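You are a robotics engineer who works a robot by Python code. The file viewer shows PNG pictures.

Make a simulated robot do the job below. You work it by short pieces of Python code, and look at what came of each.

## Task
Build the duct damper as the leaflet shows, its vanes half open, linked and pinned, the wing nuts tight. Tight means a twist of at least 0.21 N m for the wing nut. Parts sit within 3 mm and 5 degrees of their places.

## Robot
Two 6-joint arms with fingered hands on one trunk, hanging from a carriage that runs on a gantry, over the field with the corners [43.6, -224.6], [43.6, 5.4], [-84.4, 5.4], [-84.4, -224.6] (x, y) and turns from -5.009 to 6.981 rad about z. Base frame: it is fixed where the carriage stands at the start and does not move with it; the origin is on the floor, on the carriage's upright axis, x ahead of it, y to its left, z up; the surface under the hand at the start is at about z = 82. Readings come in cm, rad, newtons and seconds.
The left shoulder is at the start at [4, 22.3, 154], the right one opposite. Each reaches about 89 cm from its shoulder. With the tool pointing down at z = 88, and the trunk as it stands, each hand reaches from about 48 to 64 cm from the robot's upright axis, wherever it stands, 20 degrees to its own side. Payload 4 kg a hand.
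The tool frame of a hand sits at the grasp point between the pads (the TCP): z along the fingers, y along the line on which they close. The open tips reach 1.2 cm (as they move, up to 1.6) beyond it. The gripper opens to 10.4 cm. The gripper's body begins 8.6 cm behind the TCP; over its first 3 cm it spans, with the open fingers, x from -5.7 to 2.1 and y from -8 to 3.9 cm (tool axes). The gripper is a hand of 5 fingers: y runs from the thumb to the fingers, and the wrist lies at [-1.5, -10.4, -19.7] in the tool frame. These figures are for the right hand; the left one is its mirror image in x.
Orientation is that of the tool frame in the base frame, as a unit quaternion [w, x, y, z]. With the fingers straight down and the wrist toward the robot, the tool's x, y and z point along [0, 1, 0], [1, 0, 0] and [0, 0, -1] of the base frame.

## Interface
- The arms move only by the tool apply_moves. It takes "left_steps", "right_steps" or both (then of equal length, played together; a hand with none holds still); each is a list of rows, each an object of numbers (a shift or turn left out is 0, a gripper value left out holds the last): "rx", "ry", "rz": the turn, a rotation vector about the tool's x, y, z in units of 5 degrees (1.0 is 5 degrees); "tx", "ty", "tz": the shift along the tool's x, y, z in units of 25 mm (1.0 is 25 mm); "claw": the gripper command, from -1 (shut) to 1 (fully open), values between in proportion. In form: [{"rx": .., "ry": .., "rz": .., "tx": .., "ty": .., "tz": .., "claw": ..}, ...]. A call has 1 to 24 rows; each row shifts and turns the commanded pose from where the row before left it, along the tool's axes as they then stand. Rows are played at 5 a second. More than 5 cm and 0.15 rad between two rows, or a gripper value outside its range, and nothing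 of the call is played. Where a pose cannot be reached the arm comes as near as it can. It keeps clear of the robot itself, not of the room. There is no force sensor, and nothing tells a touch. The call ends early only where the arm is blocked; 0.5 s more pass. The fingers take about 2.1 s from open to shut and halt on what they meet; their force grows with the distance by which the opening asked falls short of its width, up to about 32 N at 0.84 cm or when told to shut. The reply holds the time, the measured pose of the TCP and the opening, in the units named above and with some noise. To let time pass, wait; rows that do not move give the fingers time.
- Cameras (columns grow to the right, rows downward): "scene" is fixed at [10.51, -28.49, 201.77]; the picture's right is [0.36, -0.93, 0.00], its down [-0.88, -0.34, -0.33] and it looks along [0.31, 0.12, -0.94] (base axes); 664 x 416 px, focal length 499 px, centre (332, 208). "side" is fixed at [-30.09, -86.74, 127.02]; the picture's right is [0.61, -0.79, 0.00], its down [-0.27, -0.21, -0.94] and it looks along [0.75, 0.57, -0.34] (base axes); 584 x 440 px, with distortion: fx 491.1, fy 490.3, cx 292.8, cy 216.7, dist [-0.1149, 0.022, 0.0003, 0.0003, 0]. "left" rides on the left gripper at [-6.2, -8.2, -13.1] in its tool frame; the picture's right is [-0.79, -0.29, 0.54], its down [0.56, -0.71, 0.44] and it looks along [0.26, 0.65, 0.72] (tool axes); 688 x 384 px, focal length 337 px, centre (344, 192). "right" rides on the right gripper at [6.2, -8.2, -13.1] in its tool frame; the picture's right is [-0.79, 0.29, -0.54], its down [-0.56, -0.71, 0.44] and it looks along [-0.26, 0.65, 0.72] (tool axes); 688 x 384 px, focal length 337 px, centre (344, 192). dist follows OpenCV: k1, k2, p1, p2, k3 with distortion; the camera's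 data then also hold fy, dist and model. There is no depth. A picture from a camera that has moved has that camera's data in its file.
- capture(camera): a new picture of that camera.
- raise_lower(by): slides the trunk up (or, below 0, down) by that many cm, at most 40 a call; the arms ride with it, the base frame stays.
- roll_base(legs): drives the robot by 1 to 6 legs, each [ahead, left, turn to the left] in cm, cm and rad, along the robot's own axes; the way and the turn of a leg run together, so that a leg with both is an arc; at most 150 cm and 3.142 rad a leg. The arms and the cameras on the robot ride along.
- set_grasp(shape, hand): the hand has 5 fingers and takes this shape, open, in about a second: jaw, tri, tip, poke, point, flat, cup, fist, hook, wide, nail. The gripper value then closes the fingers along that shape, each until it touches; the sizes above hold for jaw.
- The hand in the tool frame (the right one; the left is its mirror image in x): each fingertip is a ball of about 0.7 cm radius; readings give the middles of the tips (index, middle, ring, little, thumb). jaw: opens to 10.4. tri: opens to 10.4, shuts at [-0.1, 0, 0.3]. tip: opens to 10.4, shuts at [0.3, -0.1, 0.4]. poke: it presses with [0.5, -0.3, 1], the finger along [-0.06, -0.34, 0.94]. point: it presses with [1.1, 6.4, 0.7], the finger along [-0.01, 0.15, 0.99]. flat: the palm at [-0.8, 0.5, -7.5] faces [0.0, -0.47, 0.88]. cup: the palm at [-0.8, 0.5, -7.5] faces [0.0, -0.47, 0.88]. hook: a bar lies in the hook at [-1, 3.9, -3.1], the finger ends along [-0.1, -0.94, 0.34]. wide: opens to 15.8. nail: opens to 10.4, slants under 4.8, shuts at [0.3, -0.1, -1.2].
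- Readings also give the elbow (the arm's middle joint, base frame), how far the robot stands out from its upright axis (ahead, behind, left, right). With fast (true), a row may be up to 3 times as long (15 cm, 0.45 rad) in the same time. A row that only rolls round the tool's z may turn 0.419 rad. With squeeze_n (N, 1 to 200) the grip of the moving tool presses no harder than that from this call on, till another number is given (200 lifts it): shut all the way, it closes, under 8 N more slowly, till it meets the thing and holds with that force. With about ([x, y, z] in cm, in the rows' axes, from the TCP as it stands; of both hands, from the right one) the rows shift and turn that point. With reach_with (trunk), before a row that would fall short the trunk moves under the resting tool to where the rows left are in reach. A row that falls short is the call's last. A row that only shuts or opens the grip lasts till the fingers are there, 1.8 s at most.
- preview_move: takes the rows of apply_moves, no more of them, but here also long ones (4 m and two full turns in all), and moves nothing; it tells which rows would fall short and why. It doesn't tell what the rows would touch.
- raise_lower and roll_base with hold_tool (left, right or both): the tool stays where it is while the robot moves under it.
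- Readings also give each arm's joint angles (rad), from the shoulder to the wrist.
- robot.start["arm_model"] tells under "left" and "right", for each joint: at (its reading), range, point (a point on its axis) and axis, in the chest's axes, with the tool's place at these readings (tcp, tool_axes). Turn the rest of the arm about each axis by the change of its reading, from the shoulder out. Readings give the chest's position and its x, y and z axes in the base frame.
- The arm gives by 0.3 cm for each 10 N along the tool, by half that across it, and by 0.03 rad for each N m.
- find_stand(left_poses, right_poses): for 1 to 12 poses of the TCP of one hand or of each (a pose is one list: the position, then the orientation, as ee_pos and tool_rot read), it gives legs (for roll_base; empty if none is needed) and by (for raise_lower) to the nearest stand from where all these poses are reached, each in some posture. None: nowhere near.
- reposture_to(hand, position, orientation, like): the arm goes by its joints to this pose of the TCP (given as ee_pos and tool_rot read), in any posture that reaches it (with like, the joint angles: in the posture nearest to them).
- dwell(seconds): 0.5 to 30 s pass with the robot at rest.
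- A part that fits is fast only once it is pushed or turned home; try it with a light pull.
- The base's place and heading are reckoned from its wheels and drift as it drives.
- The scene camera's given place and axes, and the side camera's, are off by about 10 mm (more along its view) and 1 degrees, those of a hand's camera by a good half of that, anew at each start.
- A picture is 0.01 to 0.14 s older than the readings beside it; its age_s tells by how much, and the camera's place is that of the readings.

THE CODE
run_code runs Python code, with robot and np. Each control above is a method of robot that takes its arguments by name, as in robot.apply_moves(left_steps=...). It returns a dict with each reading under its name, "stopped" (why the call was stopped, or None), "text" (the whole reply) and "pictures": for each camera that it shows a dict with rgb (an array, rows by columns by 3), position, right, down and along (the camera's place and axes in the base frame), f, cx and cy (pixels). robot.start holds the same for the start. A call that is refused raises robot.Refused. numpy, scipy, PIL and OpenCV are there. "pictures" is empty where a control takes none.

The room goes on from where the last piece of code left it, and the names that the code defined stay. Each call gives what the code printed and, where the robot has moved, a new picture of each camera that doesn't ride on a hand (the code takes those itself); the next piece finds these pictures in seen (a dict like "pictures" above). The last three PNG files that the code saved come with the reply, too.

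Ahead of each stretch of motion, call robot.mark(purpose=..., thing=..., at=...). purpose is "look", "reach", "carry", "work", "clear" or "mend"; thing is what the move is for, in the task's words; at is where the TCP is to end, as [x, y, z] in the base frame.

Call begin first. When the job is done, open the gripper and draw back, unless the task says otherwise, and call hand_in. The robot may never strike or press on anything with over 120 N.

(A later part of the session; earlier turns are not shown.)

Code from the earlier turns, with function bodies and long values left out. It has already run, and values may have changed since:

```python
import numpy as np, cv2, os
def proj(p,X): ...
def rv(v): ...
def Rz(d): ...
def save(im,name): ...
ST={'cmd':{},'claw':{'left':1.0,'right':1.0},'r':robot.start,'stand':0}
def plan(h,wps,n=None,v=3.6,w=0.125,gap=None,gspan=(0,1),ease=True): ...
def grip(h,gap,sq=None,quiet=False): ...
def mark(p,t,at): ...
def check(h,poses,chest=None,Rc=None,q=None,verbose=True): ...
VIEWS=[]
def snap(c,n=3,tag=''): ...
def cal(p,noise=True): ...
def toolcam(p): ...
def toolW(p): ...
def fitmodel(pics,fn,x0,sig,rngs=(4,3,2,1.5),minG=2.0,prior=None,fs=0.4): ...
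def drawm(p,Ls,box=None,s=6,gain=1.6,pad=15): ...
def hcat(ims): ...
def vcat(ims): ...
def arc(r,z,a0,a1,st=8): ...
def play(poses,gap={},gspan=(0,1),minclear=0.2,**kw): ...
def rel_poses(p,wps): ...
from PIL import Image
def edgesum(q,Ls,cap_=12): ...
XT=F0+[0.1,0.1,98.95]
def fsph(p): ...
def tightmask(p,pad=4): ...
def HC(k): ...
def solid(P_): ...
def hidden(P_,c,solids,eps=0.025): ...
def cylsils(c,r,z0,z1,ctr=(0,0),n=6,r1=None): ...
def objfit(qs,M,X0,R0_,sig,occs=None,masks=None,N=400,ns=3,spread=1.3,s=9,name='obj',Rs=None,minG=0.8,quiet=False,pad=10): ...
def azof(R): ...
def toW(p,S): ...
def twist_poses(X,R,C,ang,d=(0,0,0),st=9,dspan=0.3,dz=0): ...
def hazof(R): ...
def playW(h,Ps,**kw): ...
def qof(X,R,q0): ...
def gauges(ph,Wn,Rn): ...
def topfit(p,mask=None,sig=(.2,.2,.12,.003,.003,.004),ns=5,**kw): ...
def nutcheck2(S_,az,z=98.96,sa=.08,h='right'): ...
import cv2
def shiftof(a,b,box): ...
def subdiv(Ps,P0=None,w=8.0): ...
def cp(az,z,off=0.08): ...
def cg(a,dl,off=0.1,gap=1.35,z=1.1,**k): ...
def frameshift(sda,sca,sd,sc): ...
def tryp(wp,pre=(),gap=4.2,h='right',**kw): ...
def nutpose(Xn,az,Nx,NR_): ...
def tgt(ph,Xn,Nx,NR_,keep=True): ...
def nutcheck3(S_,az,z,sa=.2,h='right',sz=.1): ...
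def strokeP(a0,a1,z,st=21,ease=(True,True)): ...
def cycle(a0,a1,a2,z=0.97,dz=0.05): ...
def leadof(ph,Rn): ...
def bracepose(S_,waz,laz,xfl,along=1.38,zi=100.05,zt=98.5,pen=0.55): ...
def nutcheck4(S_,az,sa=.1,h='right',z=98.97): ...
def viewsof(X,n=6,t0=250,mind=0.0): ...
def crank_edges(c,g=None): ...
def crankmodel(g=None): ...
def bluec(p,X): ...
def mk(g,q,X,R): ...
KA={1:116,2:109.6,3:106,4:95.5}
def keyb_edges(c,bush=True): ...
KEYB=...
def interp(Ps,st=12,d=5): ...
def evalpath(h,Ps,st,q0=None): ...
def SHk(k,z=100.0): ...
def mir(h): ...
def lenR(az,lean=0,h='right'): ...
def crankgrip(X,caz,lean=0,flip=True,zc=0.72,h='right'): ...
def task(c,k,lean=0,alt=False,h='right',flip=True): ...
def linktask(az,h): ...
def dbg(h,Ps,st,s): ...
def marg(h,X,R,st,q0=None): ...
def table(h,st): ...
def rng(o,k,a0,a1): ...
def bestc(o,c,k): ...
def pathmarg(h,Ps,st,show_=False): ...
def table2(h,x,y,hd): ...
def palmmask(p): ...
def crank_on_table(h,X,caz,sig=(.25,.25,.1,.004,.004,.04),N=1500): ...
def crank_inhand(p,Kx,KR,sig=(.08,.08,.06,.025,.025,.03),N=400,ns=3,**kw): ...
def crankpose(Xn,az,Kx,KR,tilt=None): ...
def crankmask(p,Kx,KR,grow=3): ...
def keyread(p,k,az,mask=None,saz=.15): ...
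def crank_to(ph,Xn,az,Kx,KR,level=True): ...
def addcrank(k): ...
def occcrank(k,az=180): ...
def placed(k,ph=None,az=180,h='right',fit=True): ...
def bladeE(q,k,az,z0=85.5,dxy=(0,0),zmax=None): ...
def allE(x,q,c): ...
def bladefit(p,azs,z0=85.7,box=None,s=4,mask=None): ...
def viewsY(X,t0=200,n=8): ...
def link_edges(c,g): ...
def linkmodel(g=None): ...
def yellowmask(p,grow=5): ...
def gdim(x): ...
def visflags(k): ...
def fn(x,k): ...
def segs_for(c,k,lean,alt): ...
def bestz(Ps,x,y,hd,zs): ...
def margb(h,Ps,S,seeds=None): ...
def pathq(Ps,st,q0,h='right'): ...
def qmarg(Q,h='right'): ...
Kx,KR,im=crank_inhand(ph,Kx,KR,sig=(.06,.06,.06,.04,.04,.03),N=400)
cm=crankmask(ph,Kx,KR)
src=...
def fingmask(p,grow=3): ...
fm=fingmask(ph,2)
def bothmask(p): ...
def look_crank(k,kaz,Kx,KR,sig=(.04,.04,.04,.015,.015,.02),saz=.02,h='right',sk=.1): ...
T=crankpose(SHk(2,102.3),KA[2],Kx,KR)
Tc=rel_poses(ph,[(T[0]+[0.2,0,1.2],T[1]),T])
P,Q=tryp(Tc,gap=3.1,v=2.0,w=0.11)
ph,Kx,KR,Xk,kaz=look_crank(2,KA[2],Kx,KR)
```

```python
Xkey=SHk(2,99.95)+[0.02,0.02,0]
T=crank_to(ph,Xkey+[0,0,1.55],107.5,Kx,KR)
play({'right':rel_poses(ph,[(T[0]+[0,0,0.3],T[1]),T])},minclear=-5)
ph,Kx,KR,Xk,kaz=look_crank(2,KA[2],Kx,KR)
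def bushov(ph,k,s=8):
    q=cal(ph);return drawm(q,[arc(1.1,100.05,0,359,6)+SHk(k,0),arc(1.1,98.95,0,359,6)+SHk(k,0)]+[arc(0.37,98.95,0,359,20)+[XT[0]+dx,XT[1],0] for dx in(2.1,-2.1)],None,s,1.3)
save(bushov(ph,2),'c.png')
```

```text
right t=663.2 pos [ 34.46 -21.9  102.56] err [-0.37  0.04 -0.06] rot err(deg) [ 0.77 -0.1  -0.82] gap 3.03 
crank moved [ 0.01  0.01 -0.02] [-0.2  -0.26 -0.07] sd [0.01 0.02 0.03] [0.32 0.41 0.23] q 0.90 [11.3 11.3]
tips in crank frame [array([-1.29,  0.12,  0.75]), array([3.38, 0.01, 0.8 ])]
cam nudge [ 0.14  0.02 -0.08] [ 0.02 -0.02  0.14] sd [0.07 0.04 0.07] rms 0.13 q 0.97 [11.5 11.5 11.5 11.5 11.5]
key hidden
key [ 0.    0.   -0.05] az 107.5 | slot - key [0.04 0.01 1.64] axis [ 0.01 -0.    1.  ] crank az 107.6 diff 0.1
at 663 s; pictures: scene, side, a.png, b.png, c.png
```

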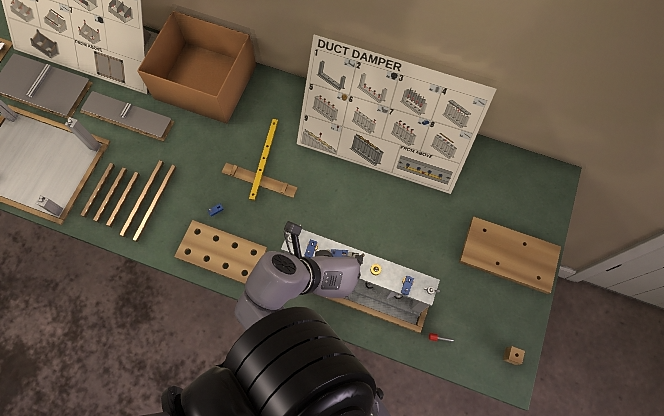

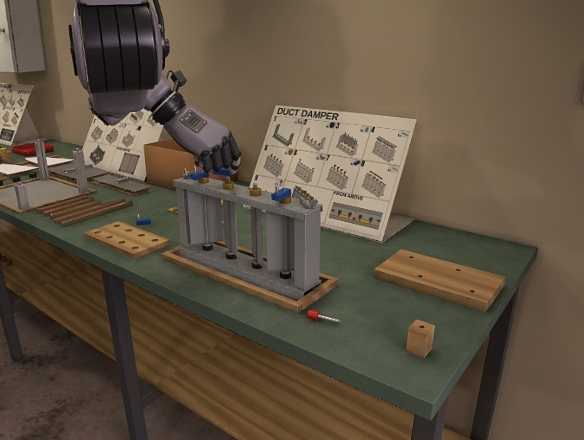

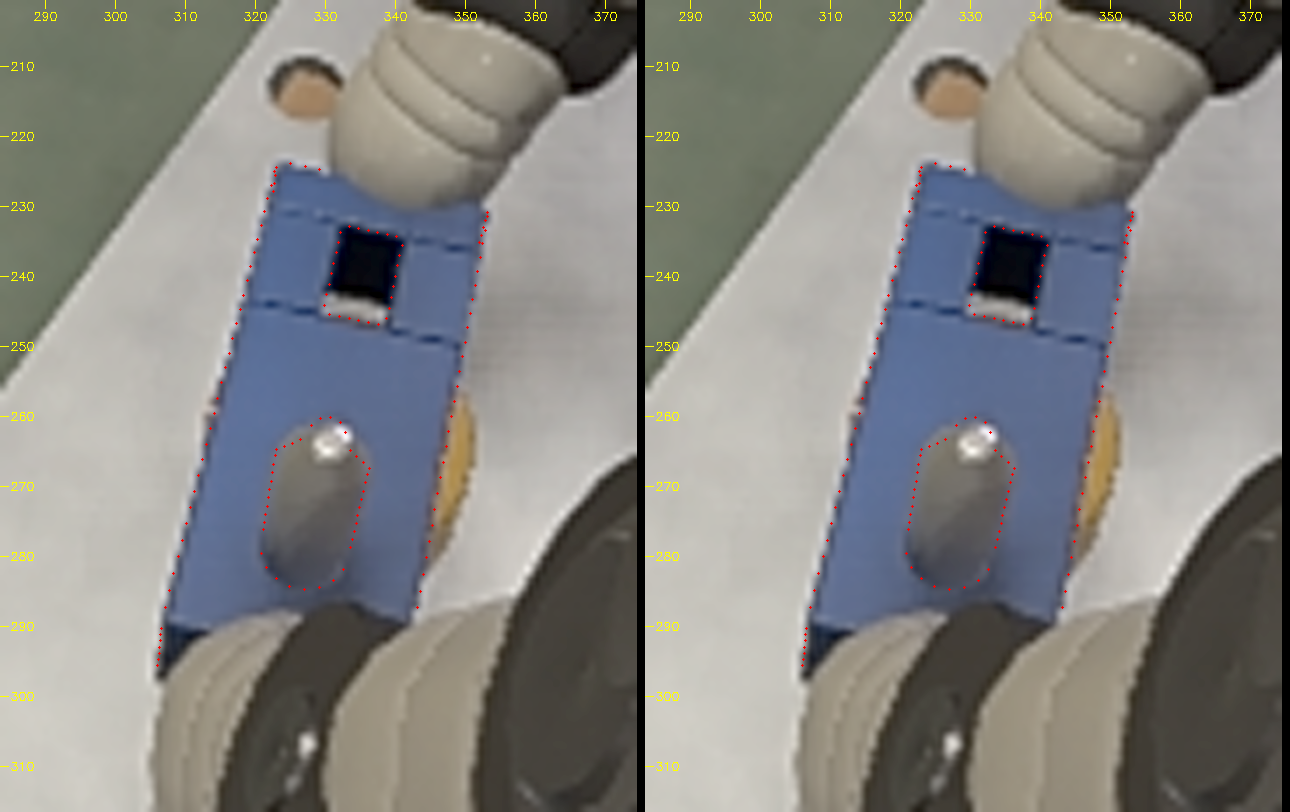

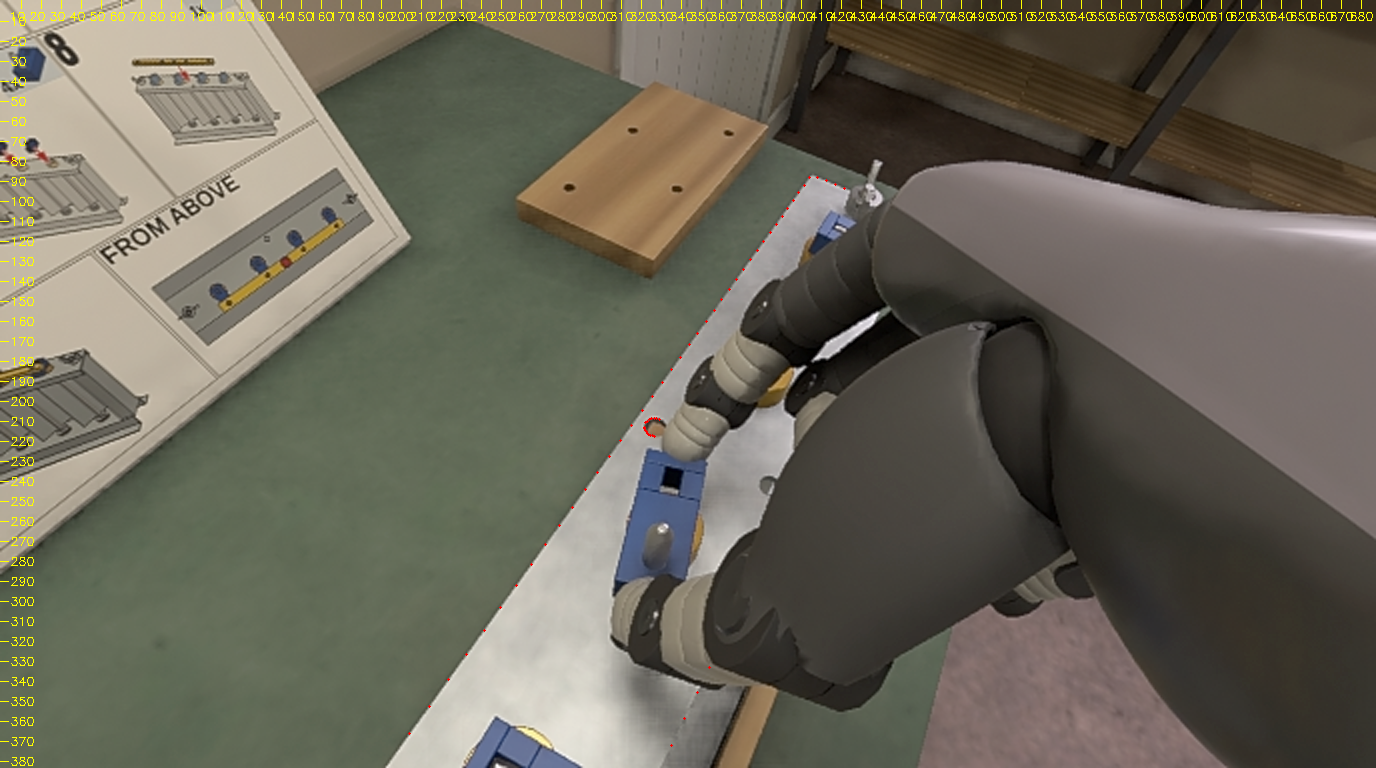

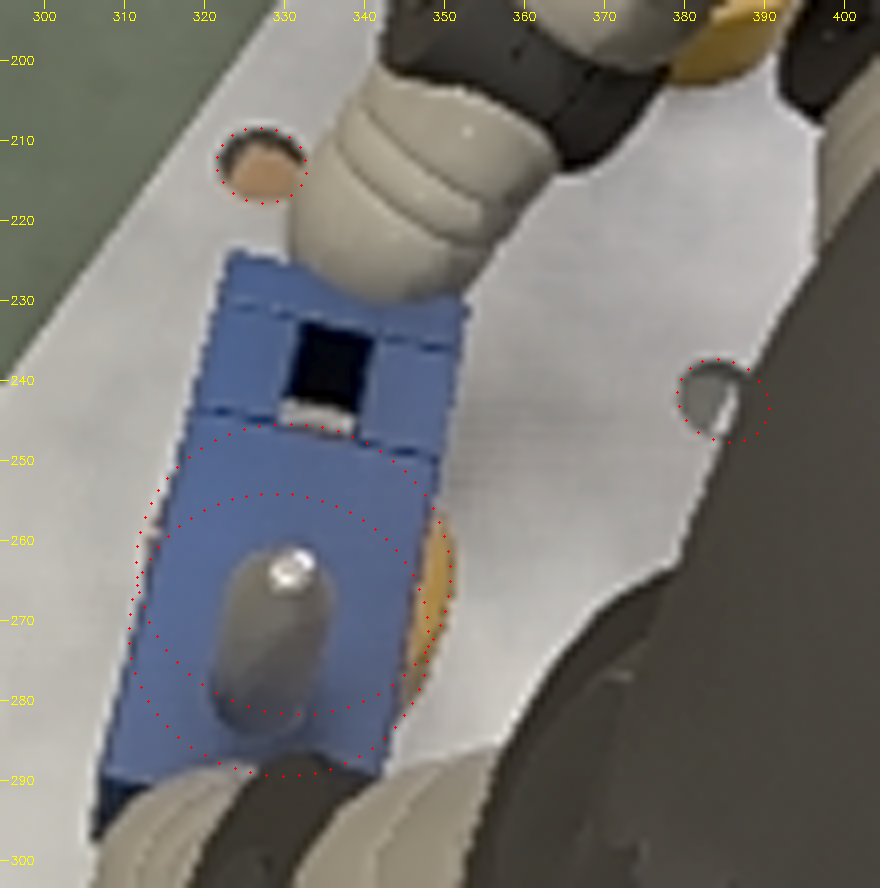

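```python
X,R=ST['cmd']['right'];X=X+[-0.04,0,0]
play({'right':[(X-[0,0,.35],R),(X-[0,0,.7],R),(X-[0,0,1.0],R)]},minclear=-5)
ph,Kx,KR,Xk,kaz=look_crank(2,KA[2],Kx,KR,sig=(.05,.05,.05,.03,.03,.02))
```

```text
right t=664.1 pos [ 34.56 -21.98 101.62] err [-0.23 -0.04 -0.  ] rot err(deg) [ 0.77 -0.1  -0.82] gap 3.03 
crank moved [-0.01 -0.01 -0.01] [ 0.31 -0.49  0.21] sd [0.01 0.02 0.03] [0.35 0.48 0.24] q 0.83 [11.2 11.2]
tips in crank frame [array([-1.3 ,  0.12,  0.76]), array([3.37, 0.  , 0.78])]
cam nudge [ 0.08  0.01 -0.02] [ 0.08 -0.01  0.1 ] sd [0.07 0.04 0.06] rms 0.15 q 0.99 [11.8 11.8 11.8 11.8 11.8]
key hidden
key [ 0.    0.   -0.05] az 107.5 | slot - key [-0.06  0.    0.61] axis [ 0.02 -0.01  1.  ] crank az 107.6 diff 0.1
at 664 s; pictures: scene, side, a.png, b.png
```

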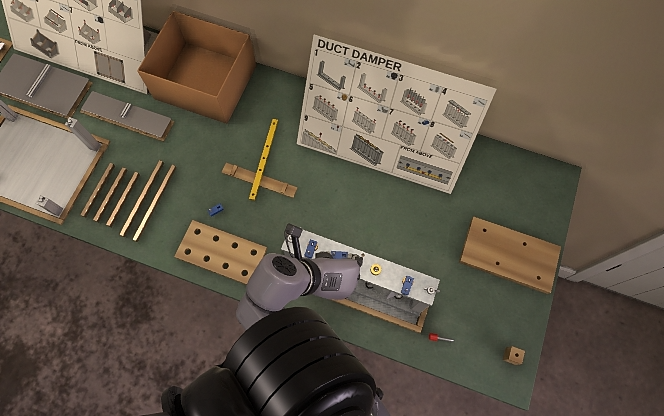

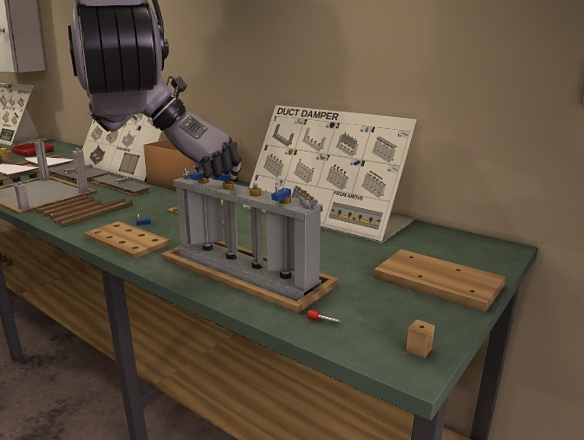

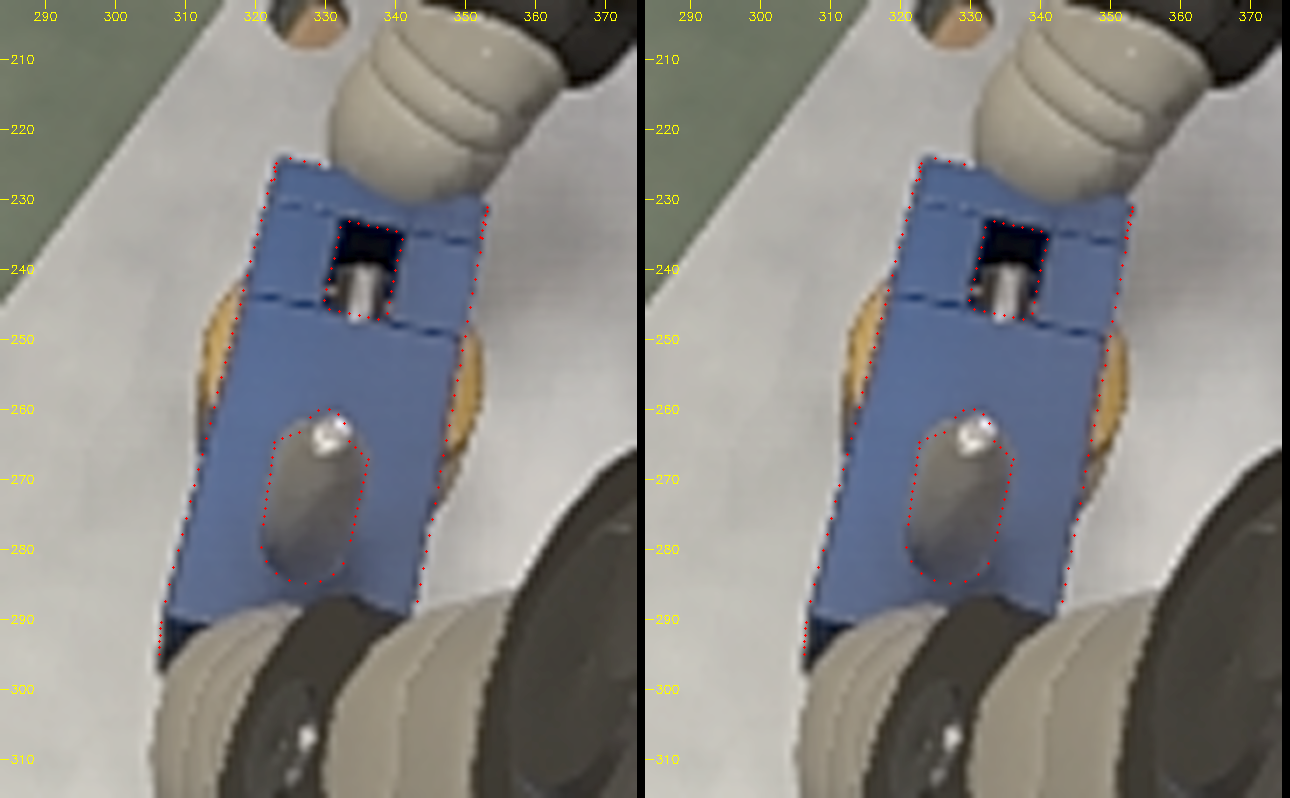

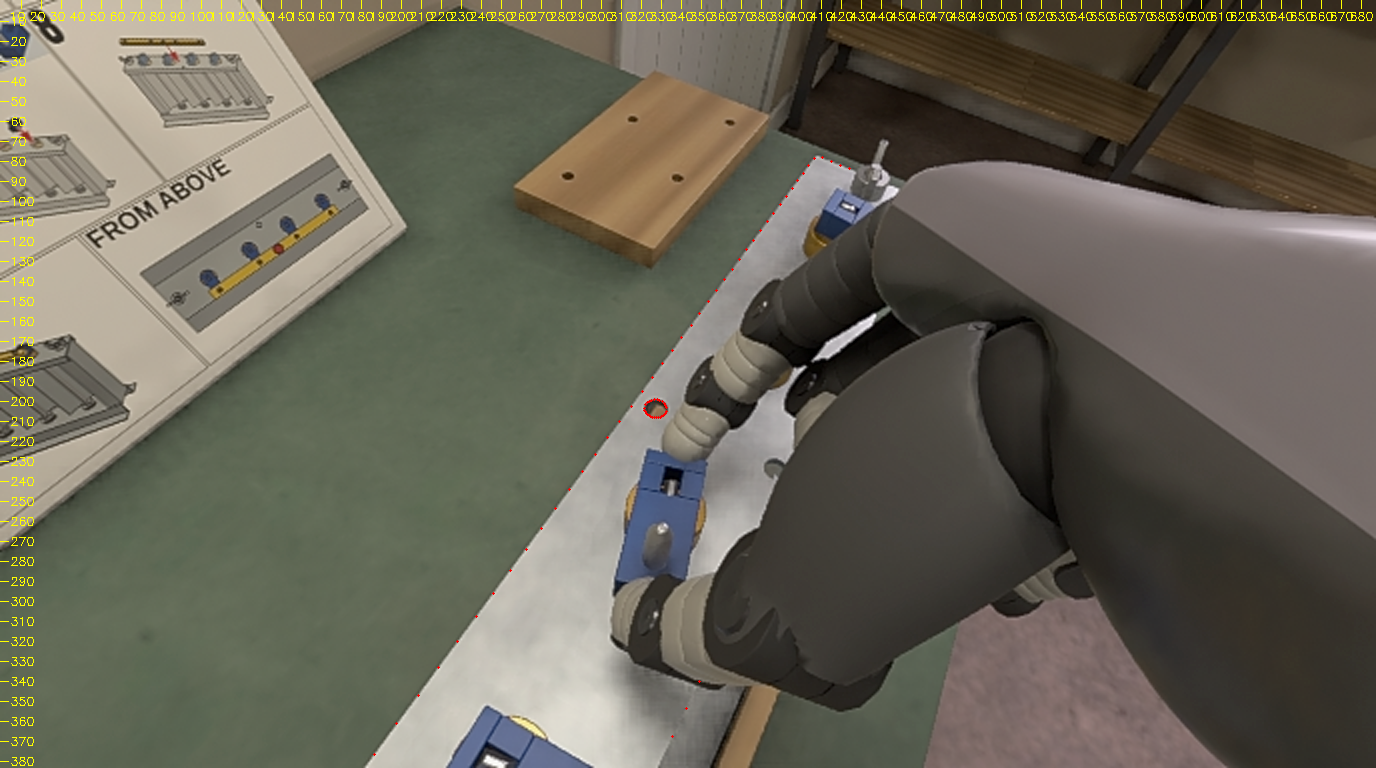

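```python
X,R=ST['cmd']['right'];X1=X-[0,0,.5];C=X1+R@Kx
Ps=[(X-[0,0,.3],R),(X1,R)]+twist_poses(X1,R,C,78.0,st=8)
Q,E=check('right',Ps)
mark('work','blue crank 3',Ps[-1][0])
play({'right':Ps},minclear=0.3)
ph,Kx,KR,Xk,kaz=look_crank(2,0,Kx,KR,sig=(.06,.06,.05,.03,.03,.05))
```

```text
right max err 0.00 margins [0.19 0.42 0.63 2.08 0.42 0.32] min|q5| 0.47 max dq 0.11 end [-0.96  0.5   0.    1.8  -0.78 -0.47  2.37]
right clearance 0.70 row 11 sphere 4 B2
right t=667.1 pos [ 34.6  -23.19 101.09] err [-0.34 -0.09 -0.03] rot err(deg) [ 0.42 -0.13 -0.57] gap 3.11 
crank moved [-0.02  0.02 -0.02] [ 0.57  0.35 -0.39] sd [0.02 0.02 0.04] [0.42 0.49 0.27] q 0.77 [10.9 10.8]
tips in crank frame [array([-1.29,  0.11,  0.77]), array([ 3.38, -0.06,  0.76])]
cam nudge [-0.04  0.01 -0.03] [-0.02  0.21  0.07] sd [0.05 0.06 0.06] rms 0.27 q 0.81 [8.5 8.5 8.5 8.5 8.5]
key moved [-0.   -0.02 -0.  ] [-0.    0.   -0.01] sd [0.1  0.01 0.08] [0.17 0.17 1.15] q 0.88 [12. 12. 12. 12.]
key [-0.   -0.02 -0.05] az -0.0 | slot - key [-0.2   0.05  0.19] axis [0.   0.01 1.  ] crank az -173.7 diff 6.3
at 668 s; pictures: scene, side, a.png, b.png
```

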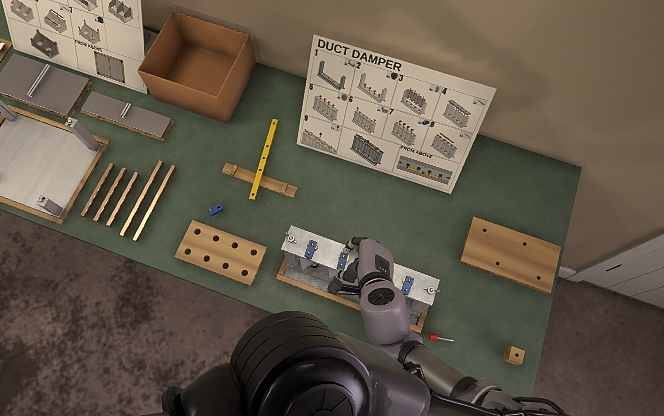

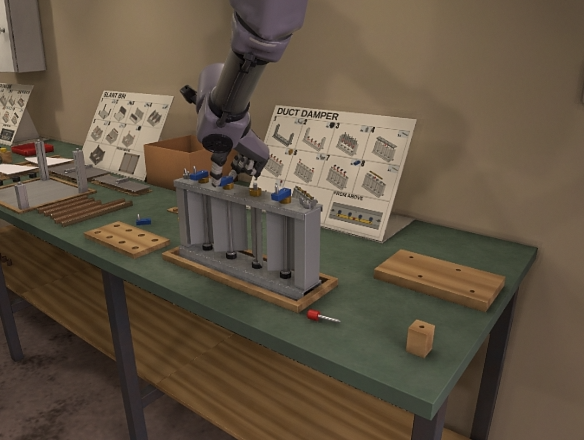

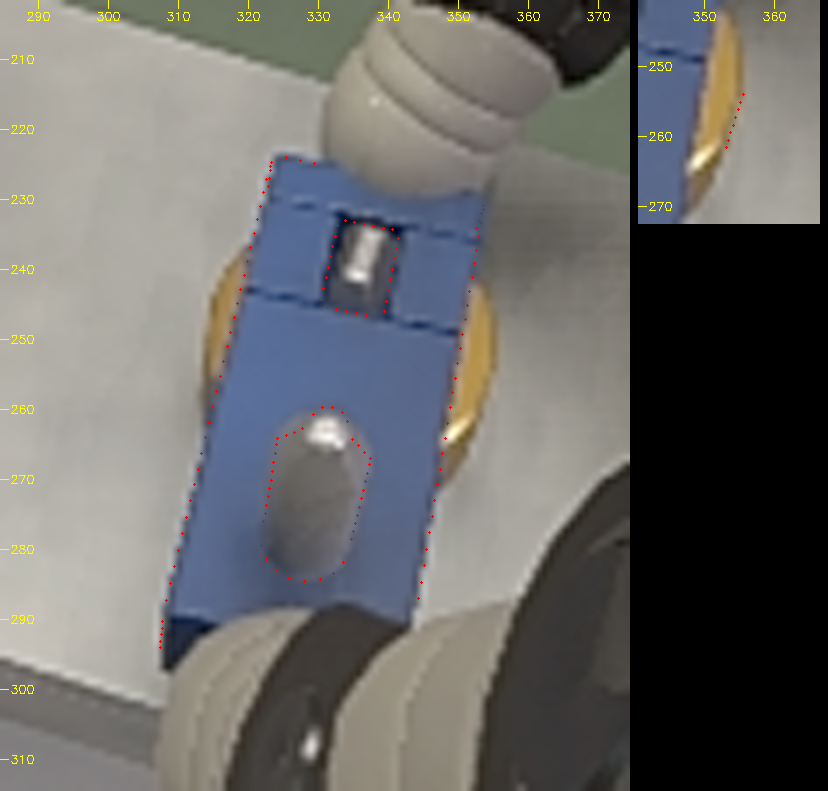

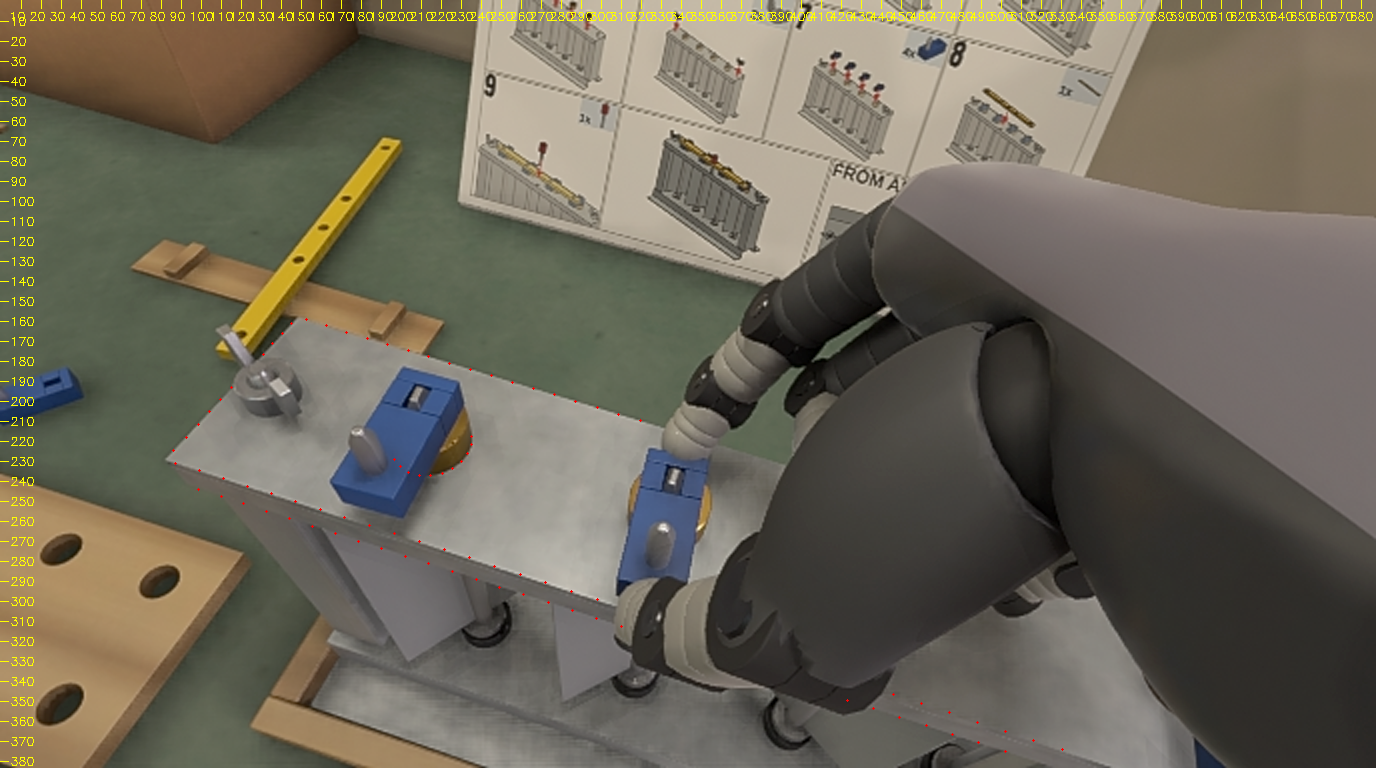

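```python
q=cal(VIEWS[384]);c=q['position']
def fnb(x,k):
    E=[]
    for kk in(1,2,3):
        O=SHk(kk,85.7)+x[:3];v=c-O;av=np.degrees(np.arctan2(v[1],v[0]));lo=-70 if kk<3 else -10
        for r,z,a0,a1 in((0.9,-0.11,lo,70),(0.9,x[6],lo,70),(x[7],x[8],lo,70)):
            E.append(arc(r,z,av+a0,av+a1,10)+O)
        E+=[L+O for L in cylsils(v,x[7],x[8]+.1,x[6]-.05)][:(2 if kk<3 else 1)]
    return [(L-c)@rv(x[3:6])+c for L in E]
x,sd,e=fitmodel([q],fnb,[0.05,-0.19,0,0,0,0.01,-0.51,1.1,-1.24],[.2,.2,.15,.006,.006,.006,.1,.08,.15],rngs=(4,3,2,1.5),minG=1.0);print(x,sd,e)
save(drawm(q,fnb(x,0),None,5,1.6),'a.png');BB=dict(zc=x[6],r=x[7],zb=x[8])
```

```text
[ 0.   -0.16  0.09 -0.   -0.    0.01 -0.47  1.07 -1.33] [0.08 0.04 0.07 0.   0.   0.   0.02 0.01 0.02] 0.26650953651504294
at 668 s; pictures: a.png
```

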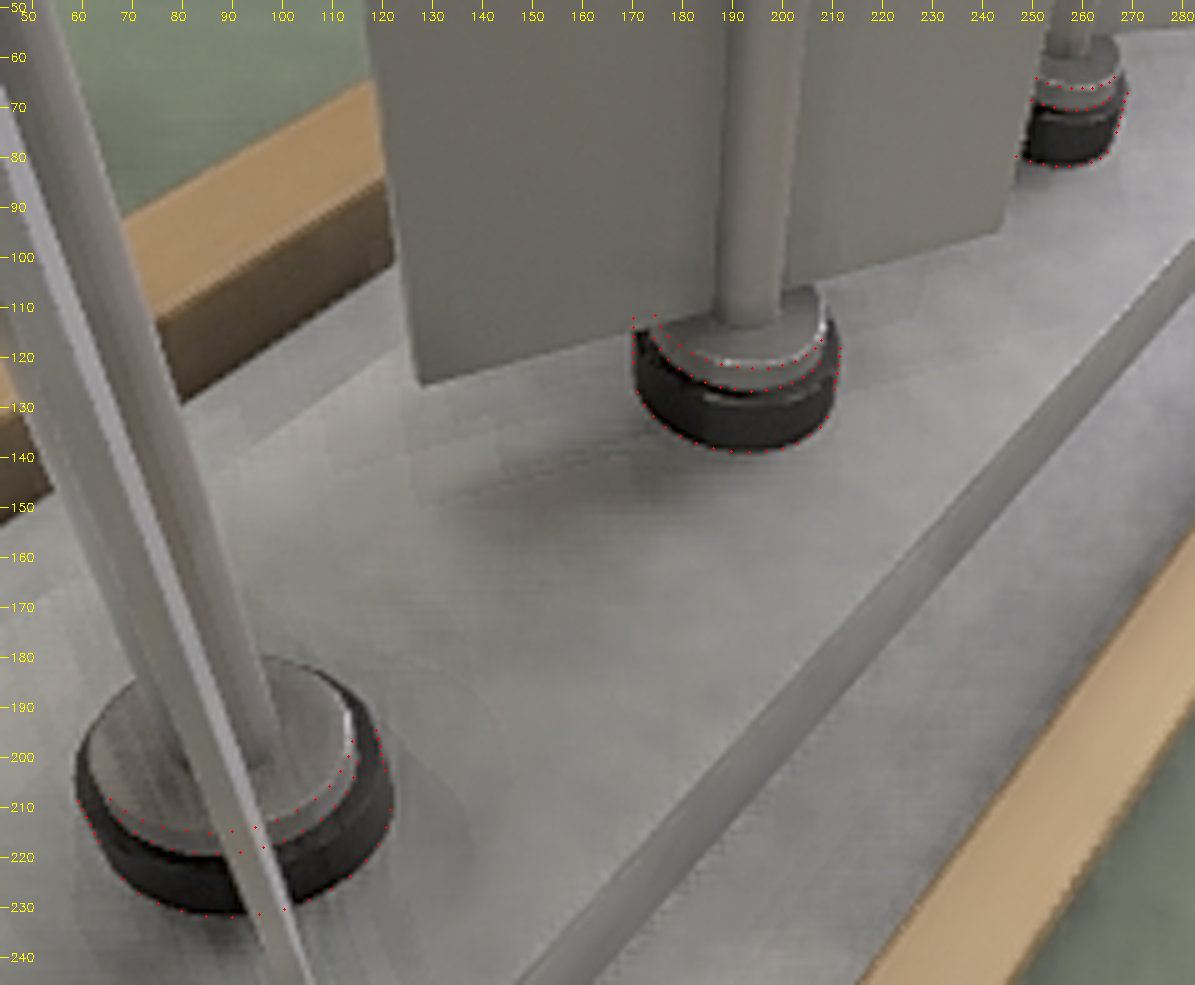

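```python
src='''
def bladefit(p,azs,z0=85.79,box=None,s=5,mask=None,chan=True):
    q=cal(p);ks=list(azs);c=q['position'];hm=bothmask(p) if mask is None else mask
    if chan:
        m=np.zeros(hm.shape,np.uint8);P_=np.array([[XT[0]+sx*2.85,XT[1]+sy*16.7,z] for sx in(1,-1) for sy in(1,-1) for z in(98.95,98.0)])
        P_=np.vstack([np.linspace(a,b,30) for a in P_ for b in P_]);P_=P_[(P_-c)@q['along']>2]
        if len(P_): cv2.fillConvexPoly(m,cv2.convexHull(np.clip(proj(q,P_),-3000,3000).round().astype(np.int32)),1);hm=hm|(cv2.dilate(m,np.ones((5,5),np.uint8))>0)
    sol=[solid(np.array([[x,y,z] for x in(-3.41,3.41) for y in(-.08,.08) for z in(0,12)])@Rz(azs[k]).T+SHk(k,z0)) for k in ks]
    def model(x):
        E=[];own=[]
        for i,k in enumerate(ks):
            O=SHk(k,z0)+x[:3];v=c-O;a=azs[k]+x[3+i];s_=np.sign((Rz(azs[k])@[1,0,0])@v);d=Rz(a)@[1,0,0]*s_;n=Rz(a)@[0,1,0];n=n*np.sign((Rz(azs[k])@[0,1,0])@v)*0.08
            E+=[np.linspace(O+3.41*d-n+[0,0,.3],O+3.41*d-n+[0,0,9],20),np.linspace(O+1.3*d+n,O+3.25*d+n,10)];own+=[i,i]
            av=np.degrees(np.arctan2(v[1],v[0]));E+=[arc(1.07,-1.33,av-80,av+80,12)+O,arc(0.9,-0.47,av-80,av+80,14)+O];own+=[-1,-1]
        return E,own
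    x0=np.zeros(3+len(ks));E0,own=model(x0);keep=[]
    for L,o in zip(E0,own):
        uv=proj(q,L).round().astype(int);ok=(uv[:,0]>2)&(uv[:,0]<685)&(uv[:,1]>2)&(uv[:,1]<381);ok[ok]=~hm[uv[ok,1],uv[ok,0]]
        so=[s_ for j,s_ in enumerate(sol) if j!=o]
        if so: ok&=~hidden(L,c,so)
        keep.append(ok)
    fn=lambda x,k:[L[o] for L,o in zip(model(x)[0],keep) if o.sum()>=3];rs=np.random.RandomState(0);res=[];sig=np.array([.15,.15,.1]+[5]*len(ks))
    for i in range(8):
        x,sd,e=fitmodel([q],fn,rs.randn(len(x0))*sig*0.7*(i>0),sig,rngs=(3,2,1.5,1.2),minG=0.8,prior=x0);res.append((edgesum(q,fn(x,0)),x,sd,e))
    _,x,sd,e=max(res,key=lambda r:r[0])
    print('shift',x[:3],{k:'%.1f+-%.1f'%(azs[k]+x[3+i],sd[3+i]) for i,k in enumerate(ks)},'rms %.2f'%e)
    return drawm(q,fn(x,0),box,s,1.8)
'''
open('lib26.py','a').write(src);exec(src)
save(bladefit(ph,{1:141,2:135}),'a.png')
i4=[p['id'] for p in VIEWS if 639<p['t']<644];print(i4)
save(vcat([bladefit(VIEWS[i],{2:63,3:59,4:135},s=4) for i in i4]),'b.png')
```

```text
shift [-0.19 -0.11 -0.01] {1: '142.7+-0.5', 2: '133.1+-0.5'} rms 0.28
[390, 391, 392]
shift [-0.21 -0.02 -0.09] {2: '63.6+-0.3', 3: '59.2+-0.5', 4: '135.6+-0.4'} rms 0.30
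shift [-0.17 -0.03 -0.11] {2: '63.3+-0.3', 3: '58.6+-0.6', 4: '135.9+-0.3'} rms 0.31
shift [-0.19 -0.01 -0.07] {2: '65.7+-0.3', 3: '58.9+-0.5', 4: '135.9+-0.3'} rms 0.26
at 668 s; pictures: a.png, b.png
```

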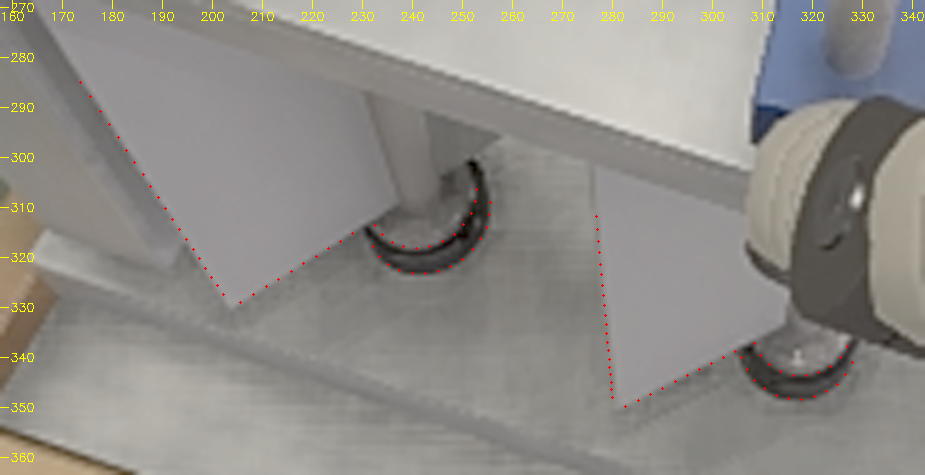

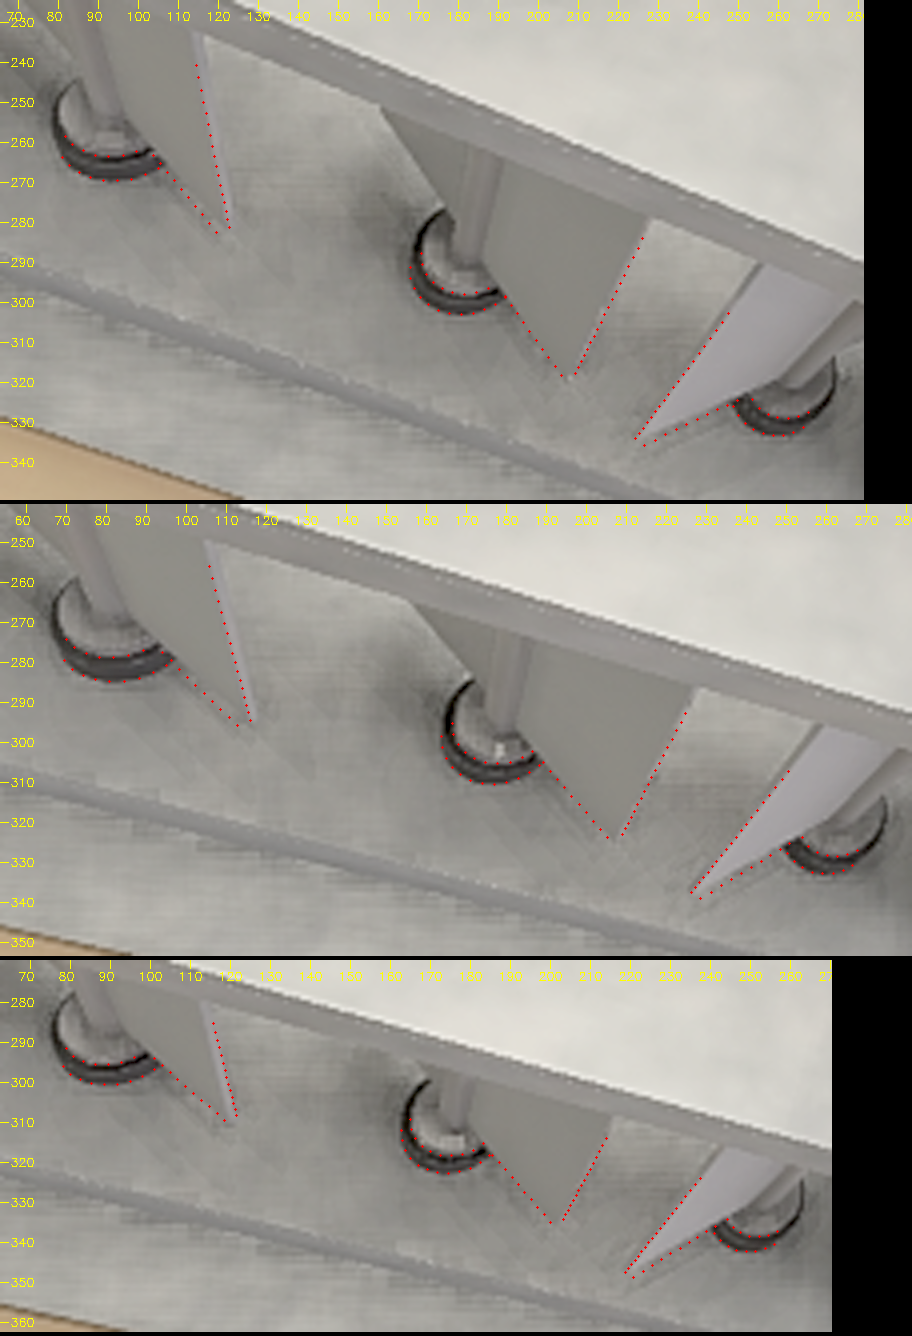

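```python
X,R=ST['cmd']['right'];C=X+R@Kx
play({'right':twist_poses(X,R,C,-6.8,d=(0.15,-0.03,0),st=8,dz=-0.11)},minclear=-5)
ph,Kx,KR,Xk,kaz=look_crank(2,0,Kx,KR)
```

```text
right clearance 0.73 row 1 sphere 26 S3
right t=669.5 pos [ 34.68 -22.96 101.15] err [-0.34  0.09  0.14] rot err(deg) [ 0.45 -0.17 -0.53] gap 3.13 
crank moved [-0.02  0.    0.  ] [-0.53  0.12 -0.99] sd [0.01 0.02 0.03] [0.4  0.38 0.25] q 0.81 [11.  10.9]
tips in crank frame [array([-1.29,  0.12,  0.74]), array([3.43, 0.02, 0.81])]
cam nudge [-0.02  0.02 -0.02] [0.01 0.22 0.06] sd [0.05 0.06 0.06] rms 0.27 q 0.79 [9.3 9.3 9.3 9.3 9.3]
key moved [-0.01 -0.04  0.  ] [-0.    0.   -0.01] sd [0.1  0.02 0.08] [0.17 0.17 1.15] q 1.00 [12. 12. 12. 12.]
key [-0.01 -0.04 -0.05] az -0.0 | slot - key [-0.07  0.08  0.17] axis [-0.01  0.    1.  ] crank az -179.7 diff 0.3
at 670 s; pictures: scene, side, a.png, b.png
```

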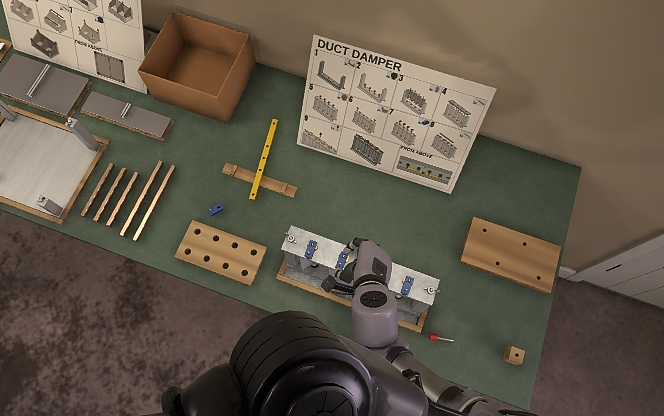

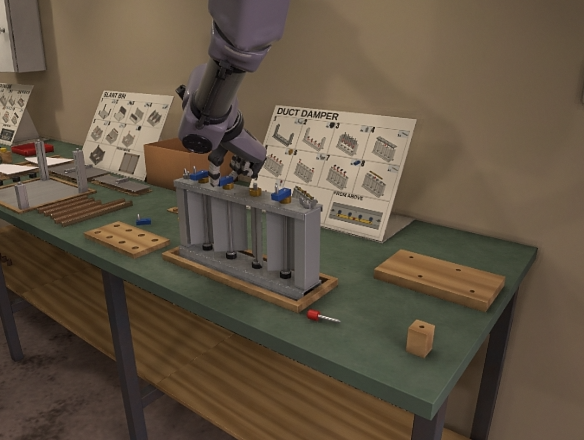

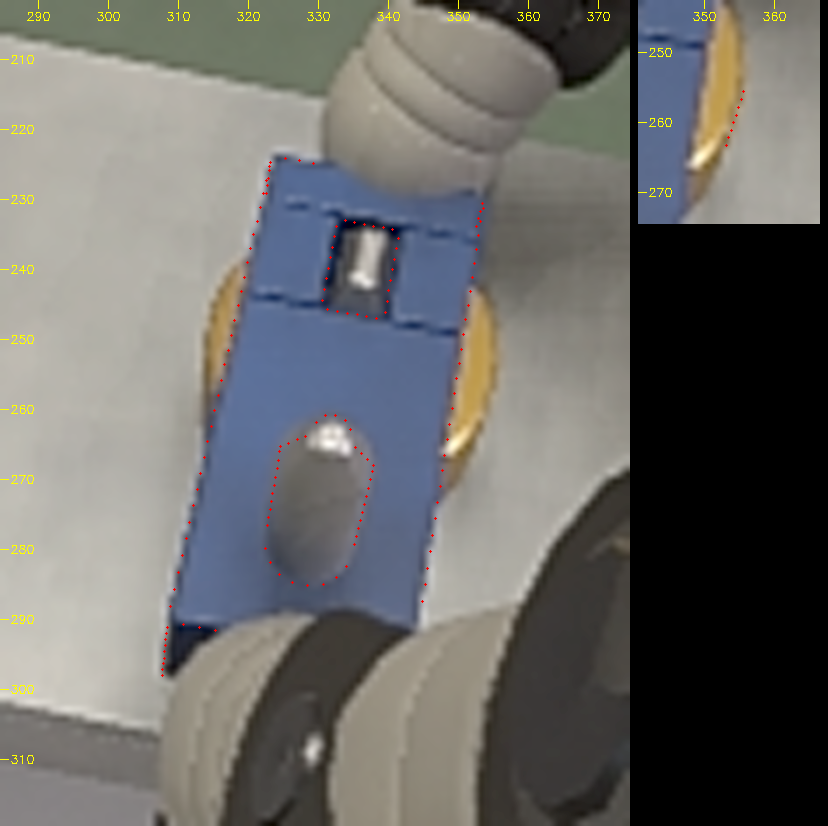

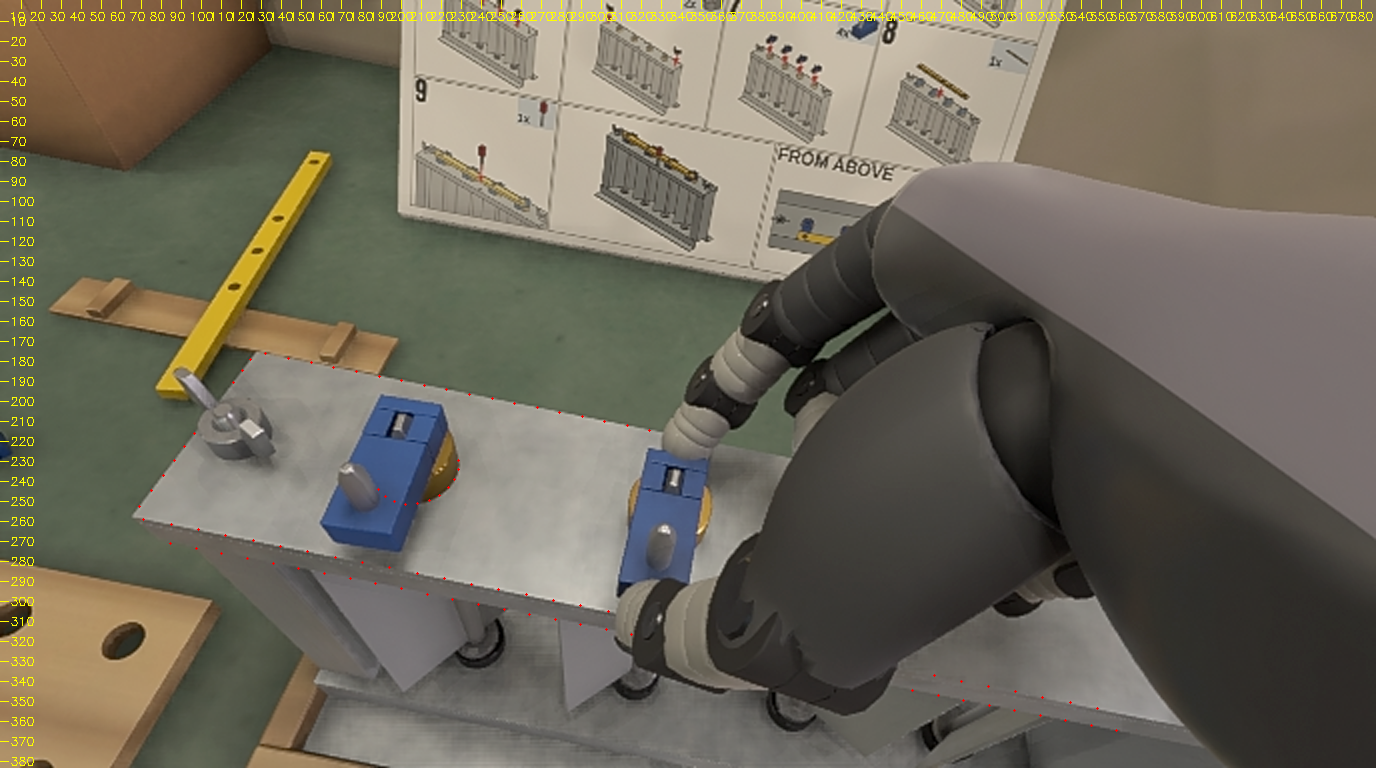

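```python
X,R=ST['cmd']['right'];mark('clear','blue crank 3',X+[0,0,4])
grip('right',4.8,8)
play({'right':plan('right',[(X+[0,0,4.2],R)],v=2.0)},minclear=-5)
addcrank(2);occcrank(2)
ph,Xc2,Rc2=placed(2);im=np.array(Image.open('a.png'))
_,Xc1,Rc1=placed(1,ph,fit=False);save(hcat([im,np.array(Image.open('a.png'))]),'a.png')
save(bladefit(ph,{1:142,2:134}),'c.png')
```

```text
right t=671.1 pos [ 34.74 -23.08 101.01] err [-0.28 -0.03 -0.  ] rot err(deg) [ 0.53 -0.1  -0.51] gap 4.73 
tips [[0.83, 2.95, 0.4], [-0.98, -0.39, -4.78], [-2.55, -0.7, -5.66], [-4.19, -1.1, -6.19], [0.0, -3.22, 0.28]]
right t=672.3 pos [ 34.74 -23.08 105.18] err [-0.28 -0.03 -0.03] rot err(deg) [ 0.36 -0.07 -0.58] gap 4.73 
cam nudge [ 0.18 -0.08 -0.1 ] [0.1  0.12 0.15] sd [0.07 0.07 0.04] rms 0.29 q 0.76 [8.8 8.7 8.7 8.7 8.7]
crank moved [-0.04  0.07  0.03] [-0.17 -0.62 -0.69] sd [0.03 0.01 0.06] [0.73 0.48 0.43] q 0.81 [11.8 11.8 11.8 11.8]
crank 2 [-0.03  0.06  0.04] az 179.3 axis [-0.01  0.    1.  ] pin [-2.16  0.09  2.52]
crank moved [-0.03 -0.02 -0.03] [-0.15 -1.77  3.  ] sd [0.02 0.02 0.04] [0.38 0.34 0.2 ] q 0.82 [11. 11. 11. 11.]
crank 1 [-0.01  0.03  0.  ] az 183.0 axis [-0.03  0.    1.  ] pin [-2.18 -0.08  2.44]
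shift [-0.14 -0.03 -0.09] {1: '143.0+-0.6', 2: '136.0+-0.7'} rms 0.27
at 672 s; pictures: scene, side, b.png, a.png, c.png
```

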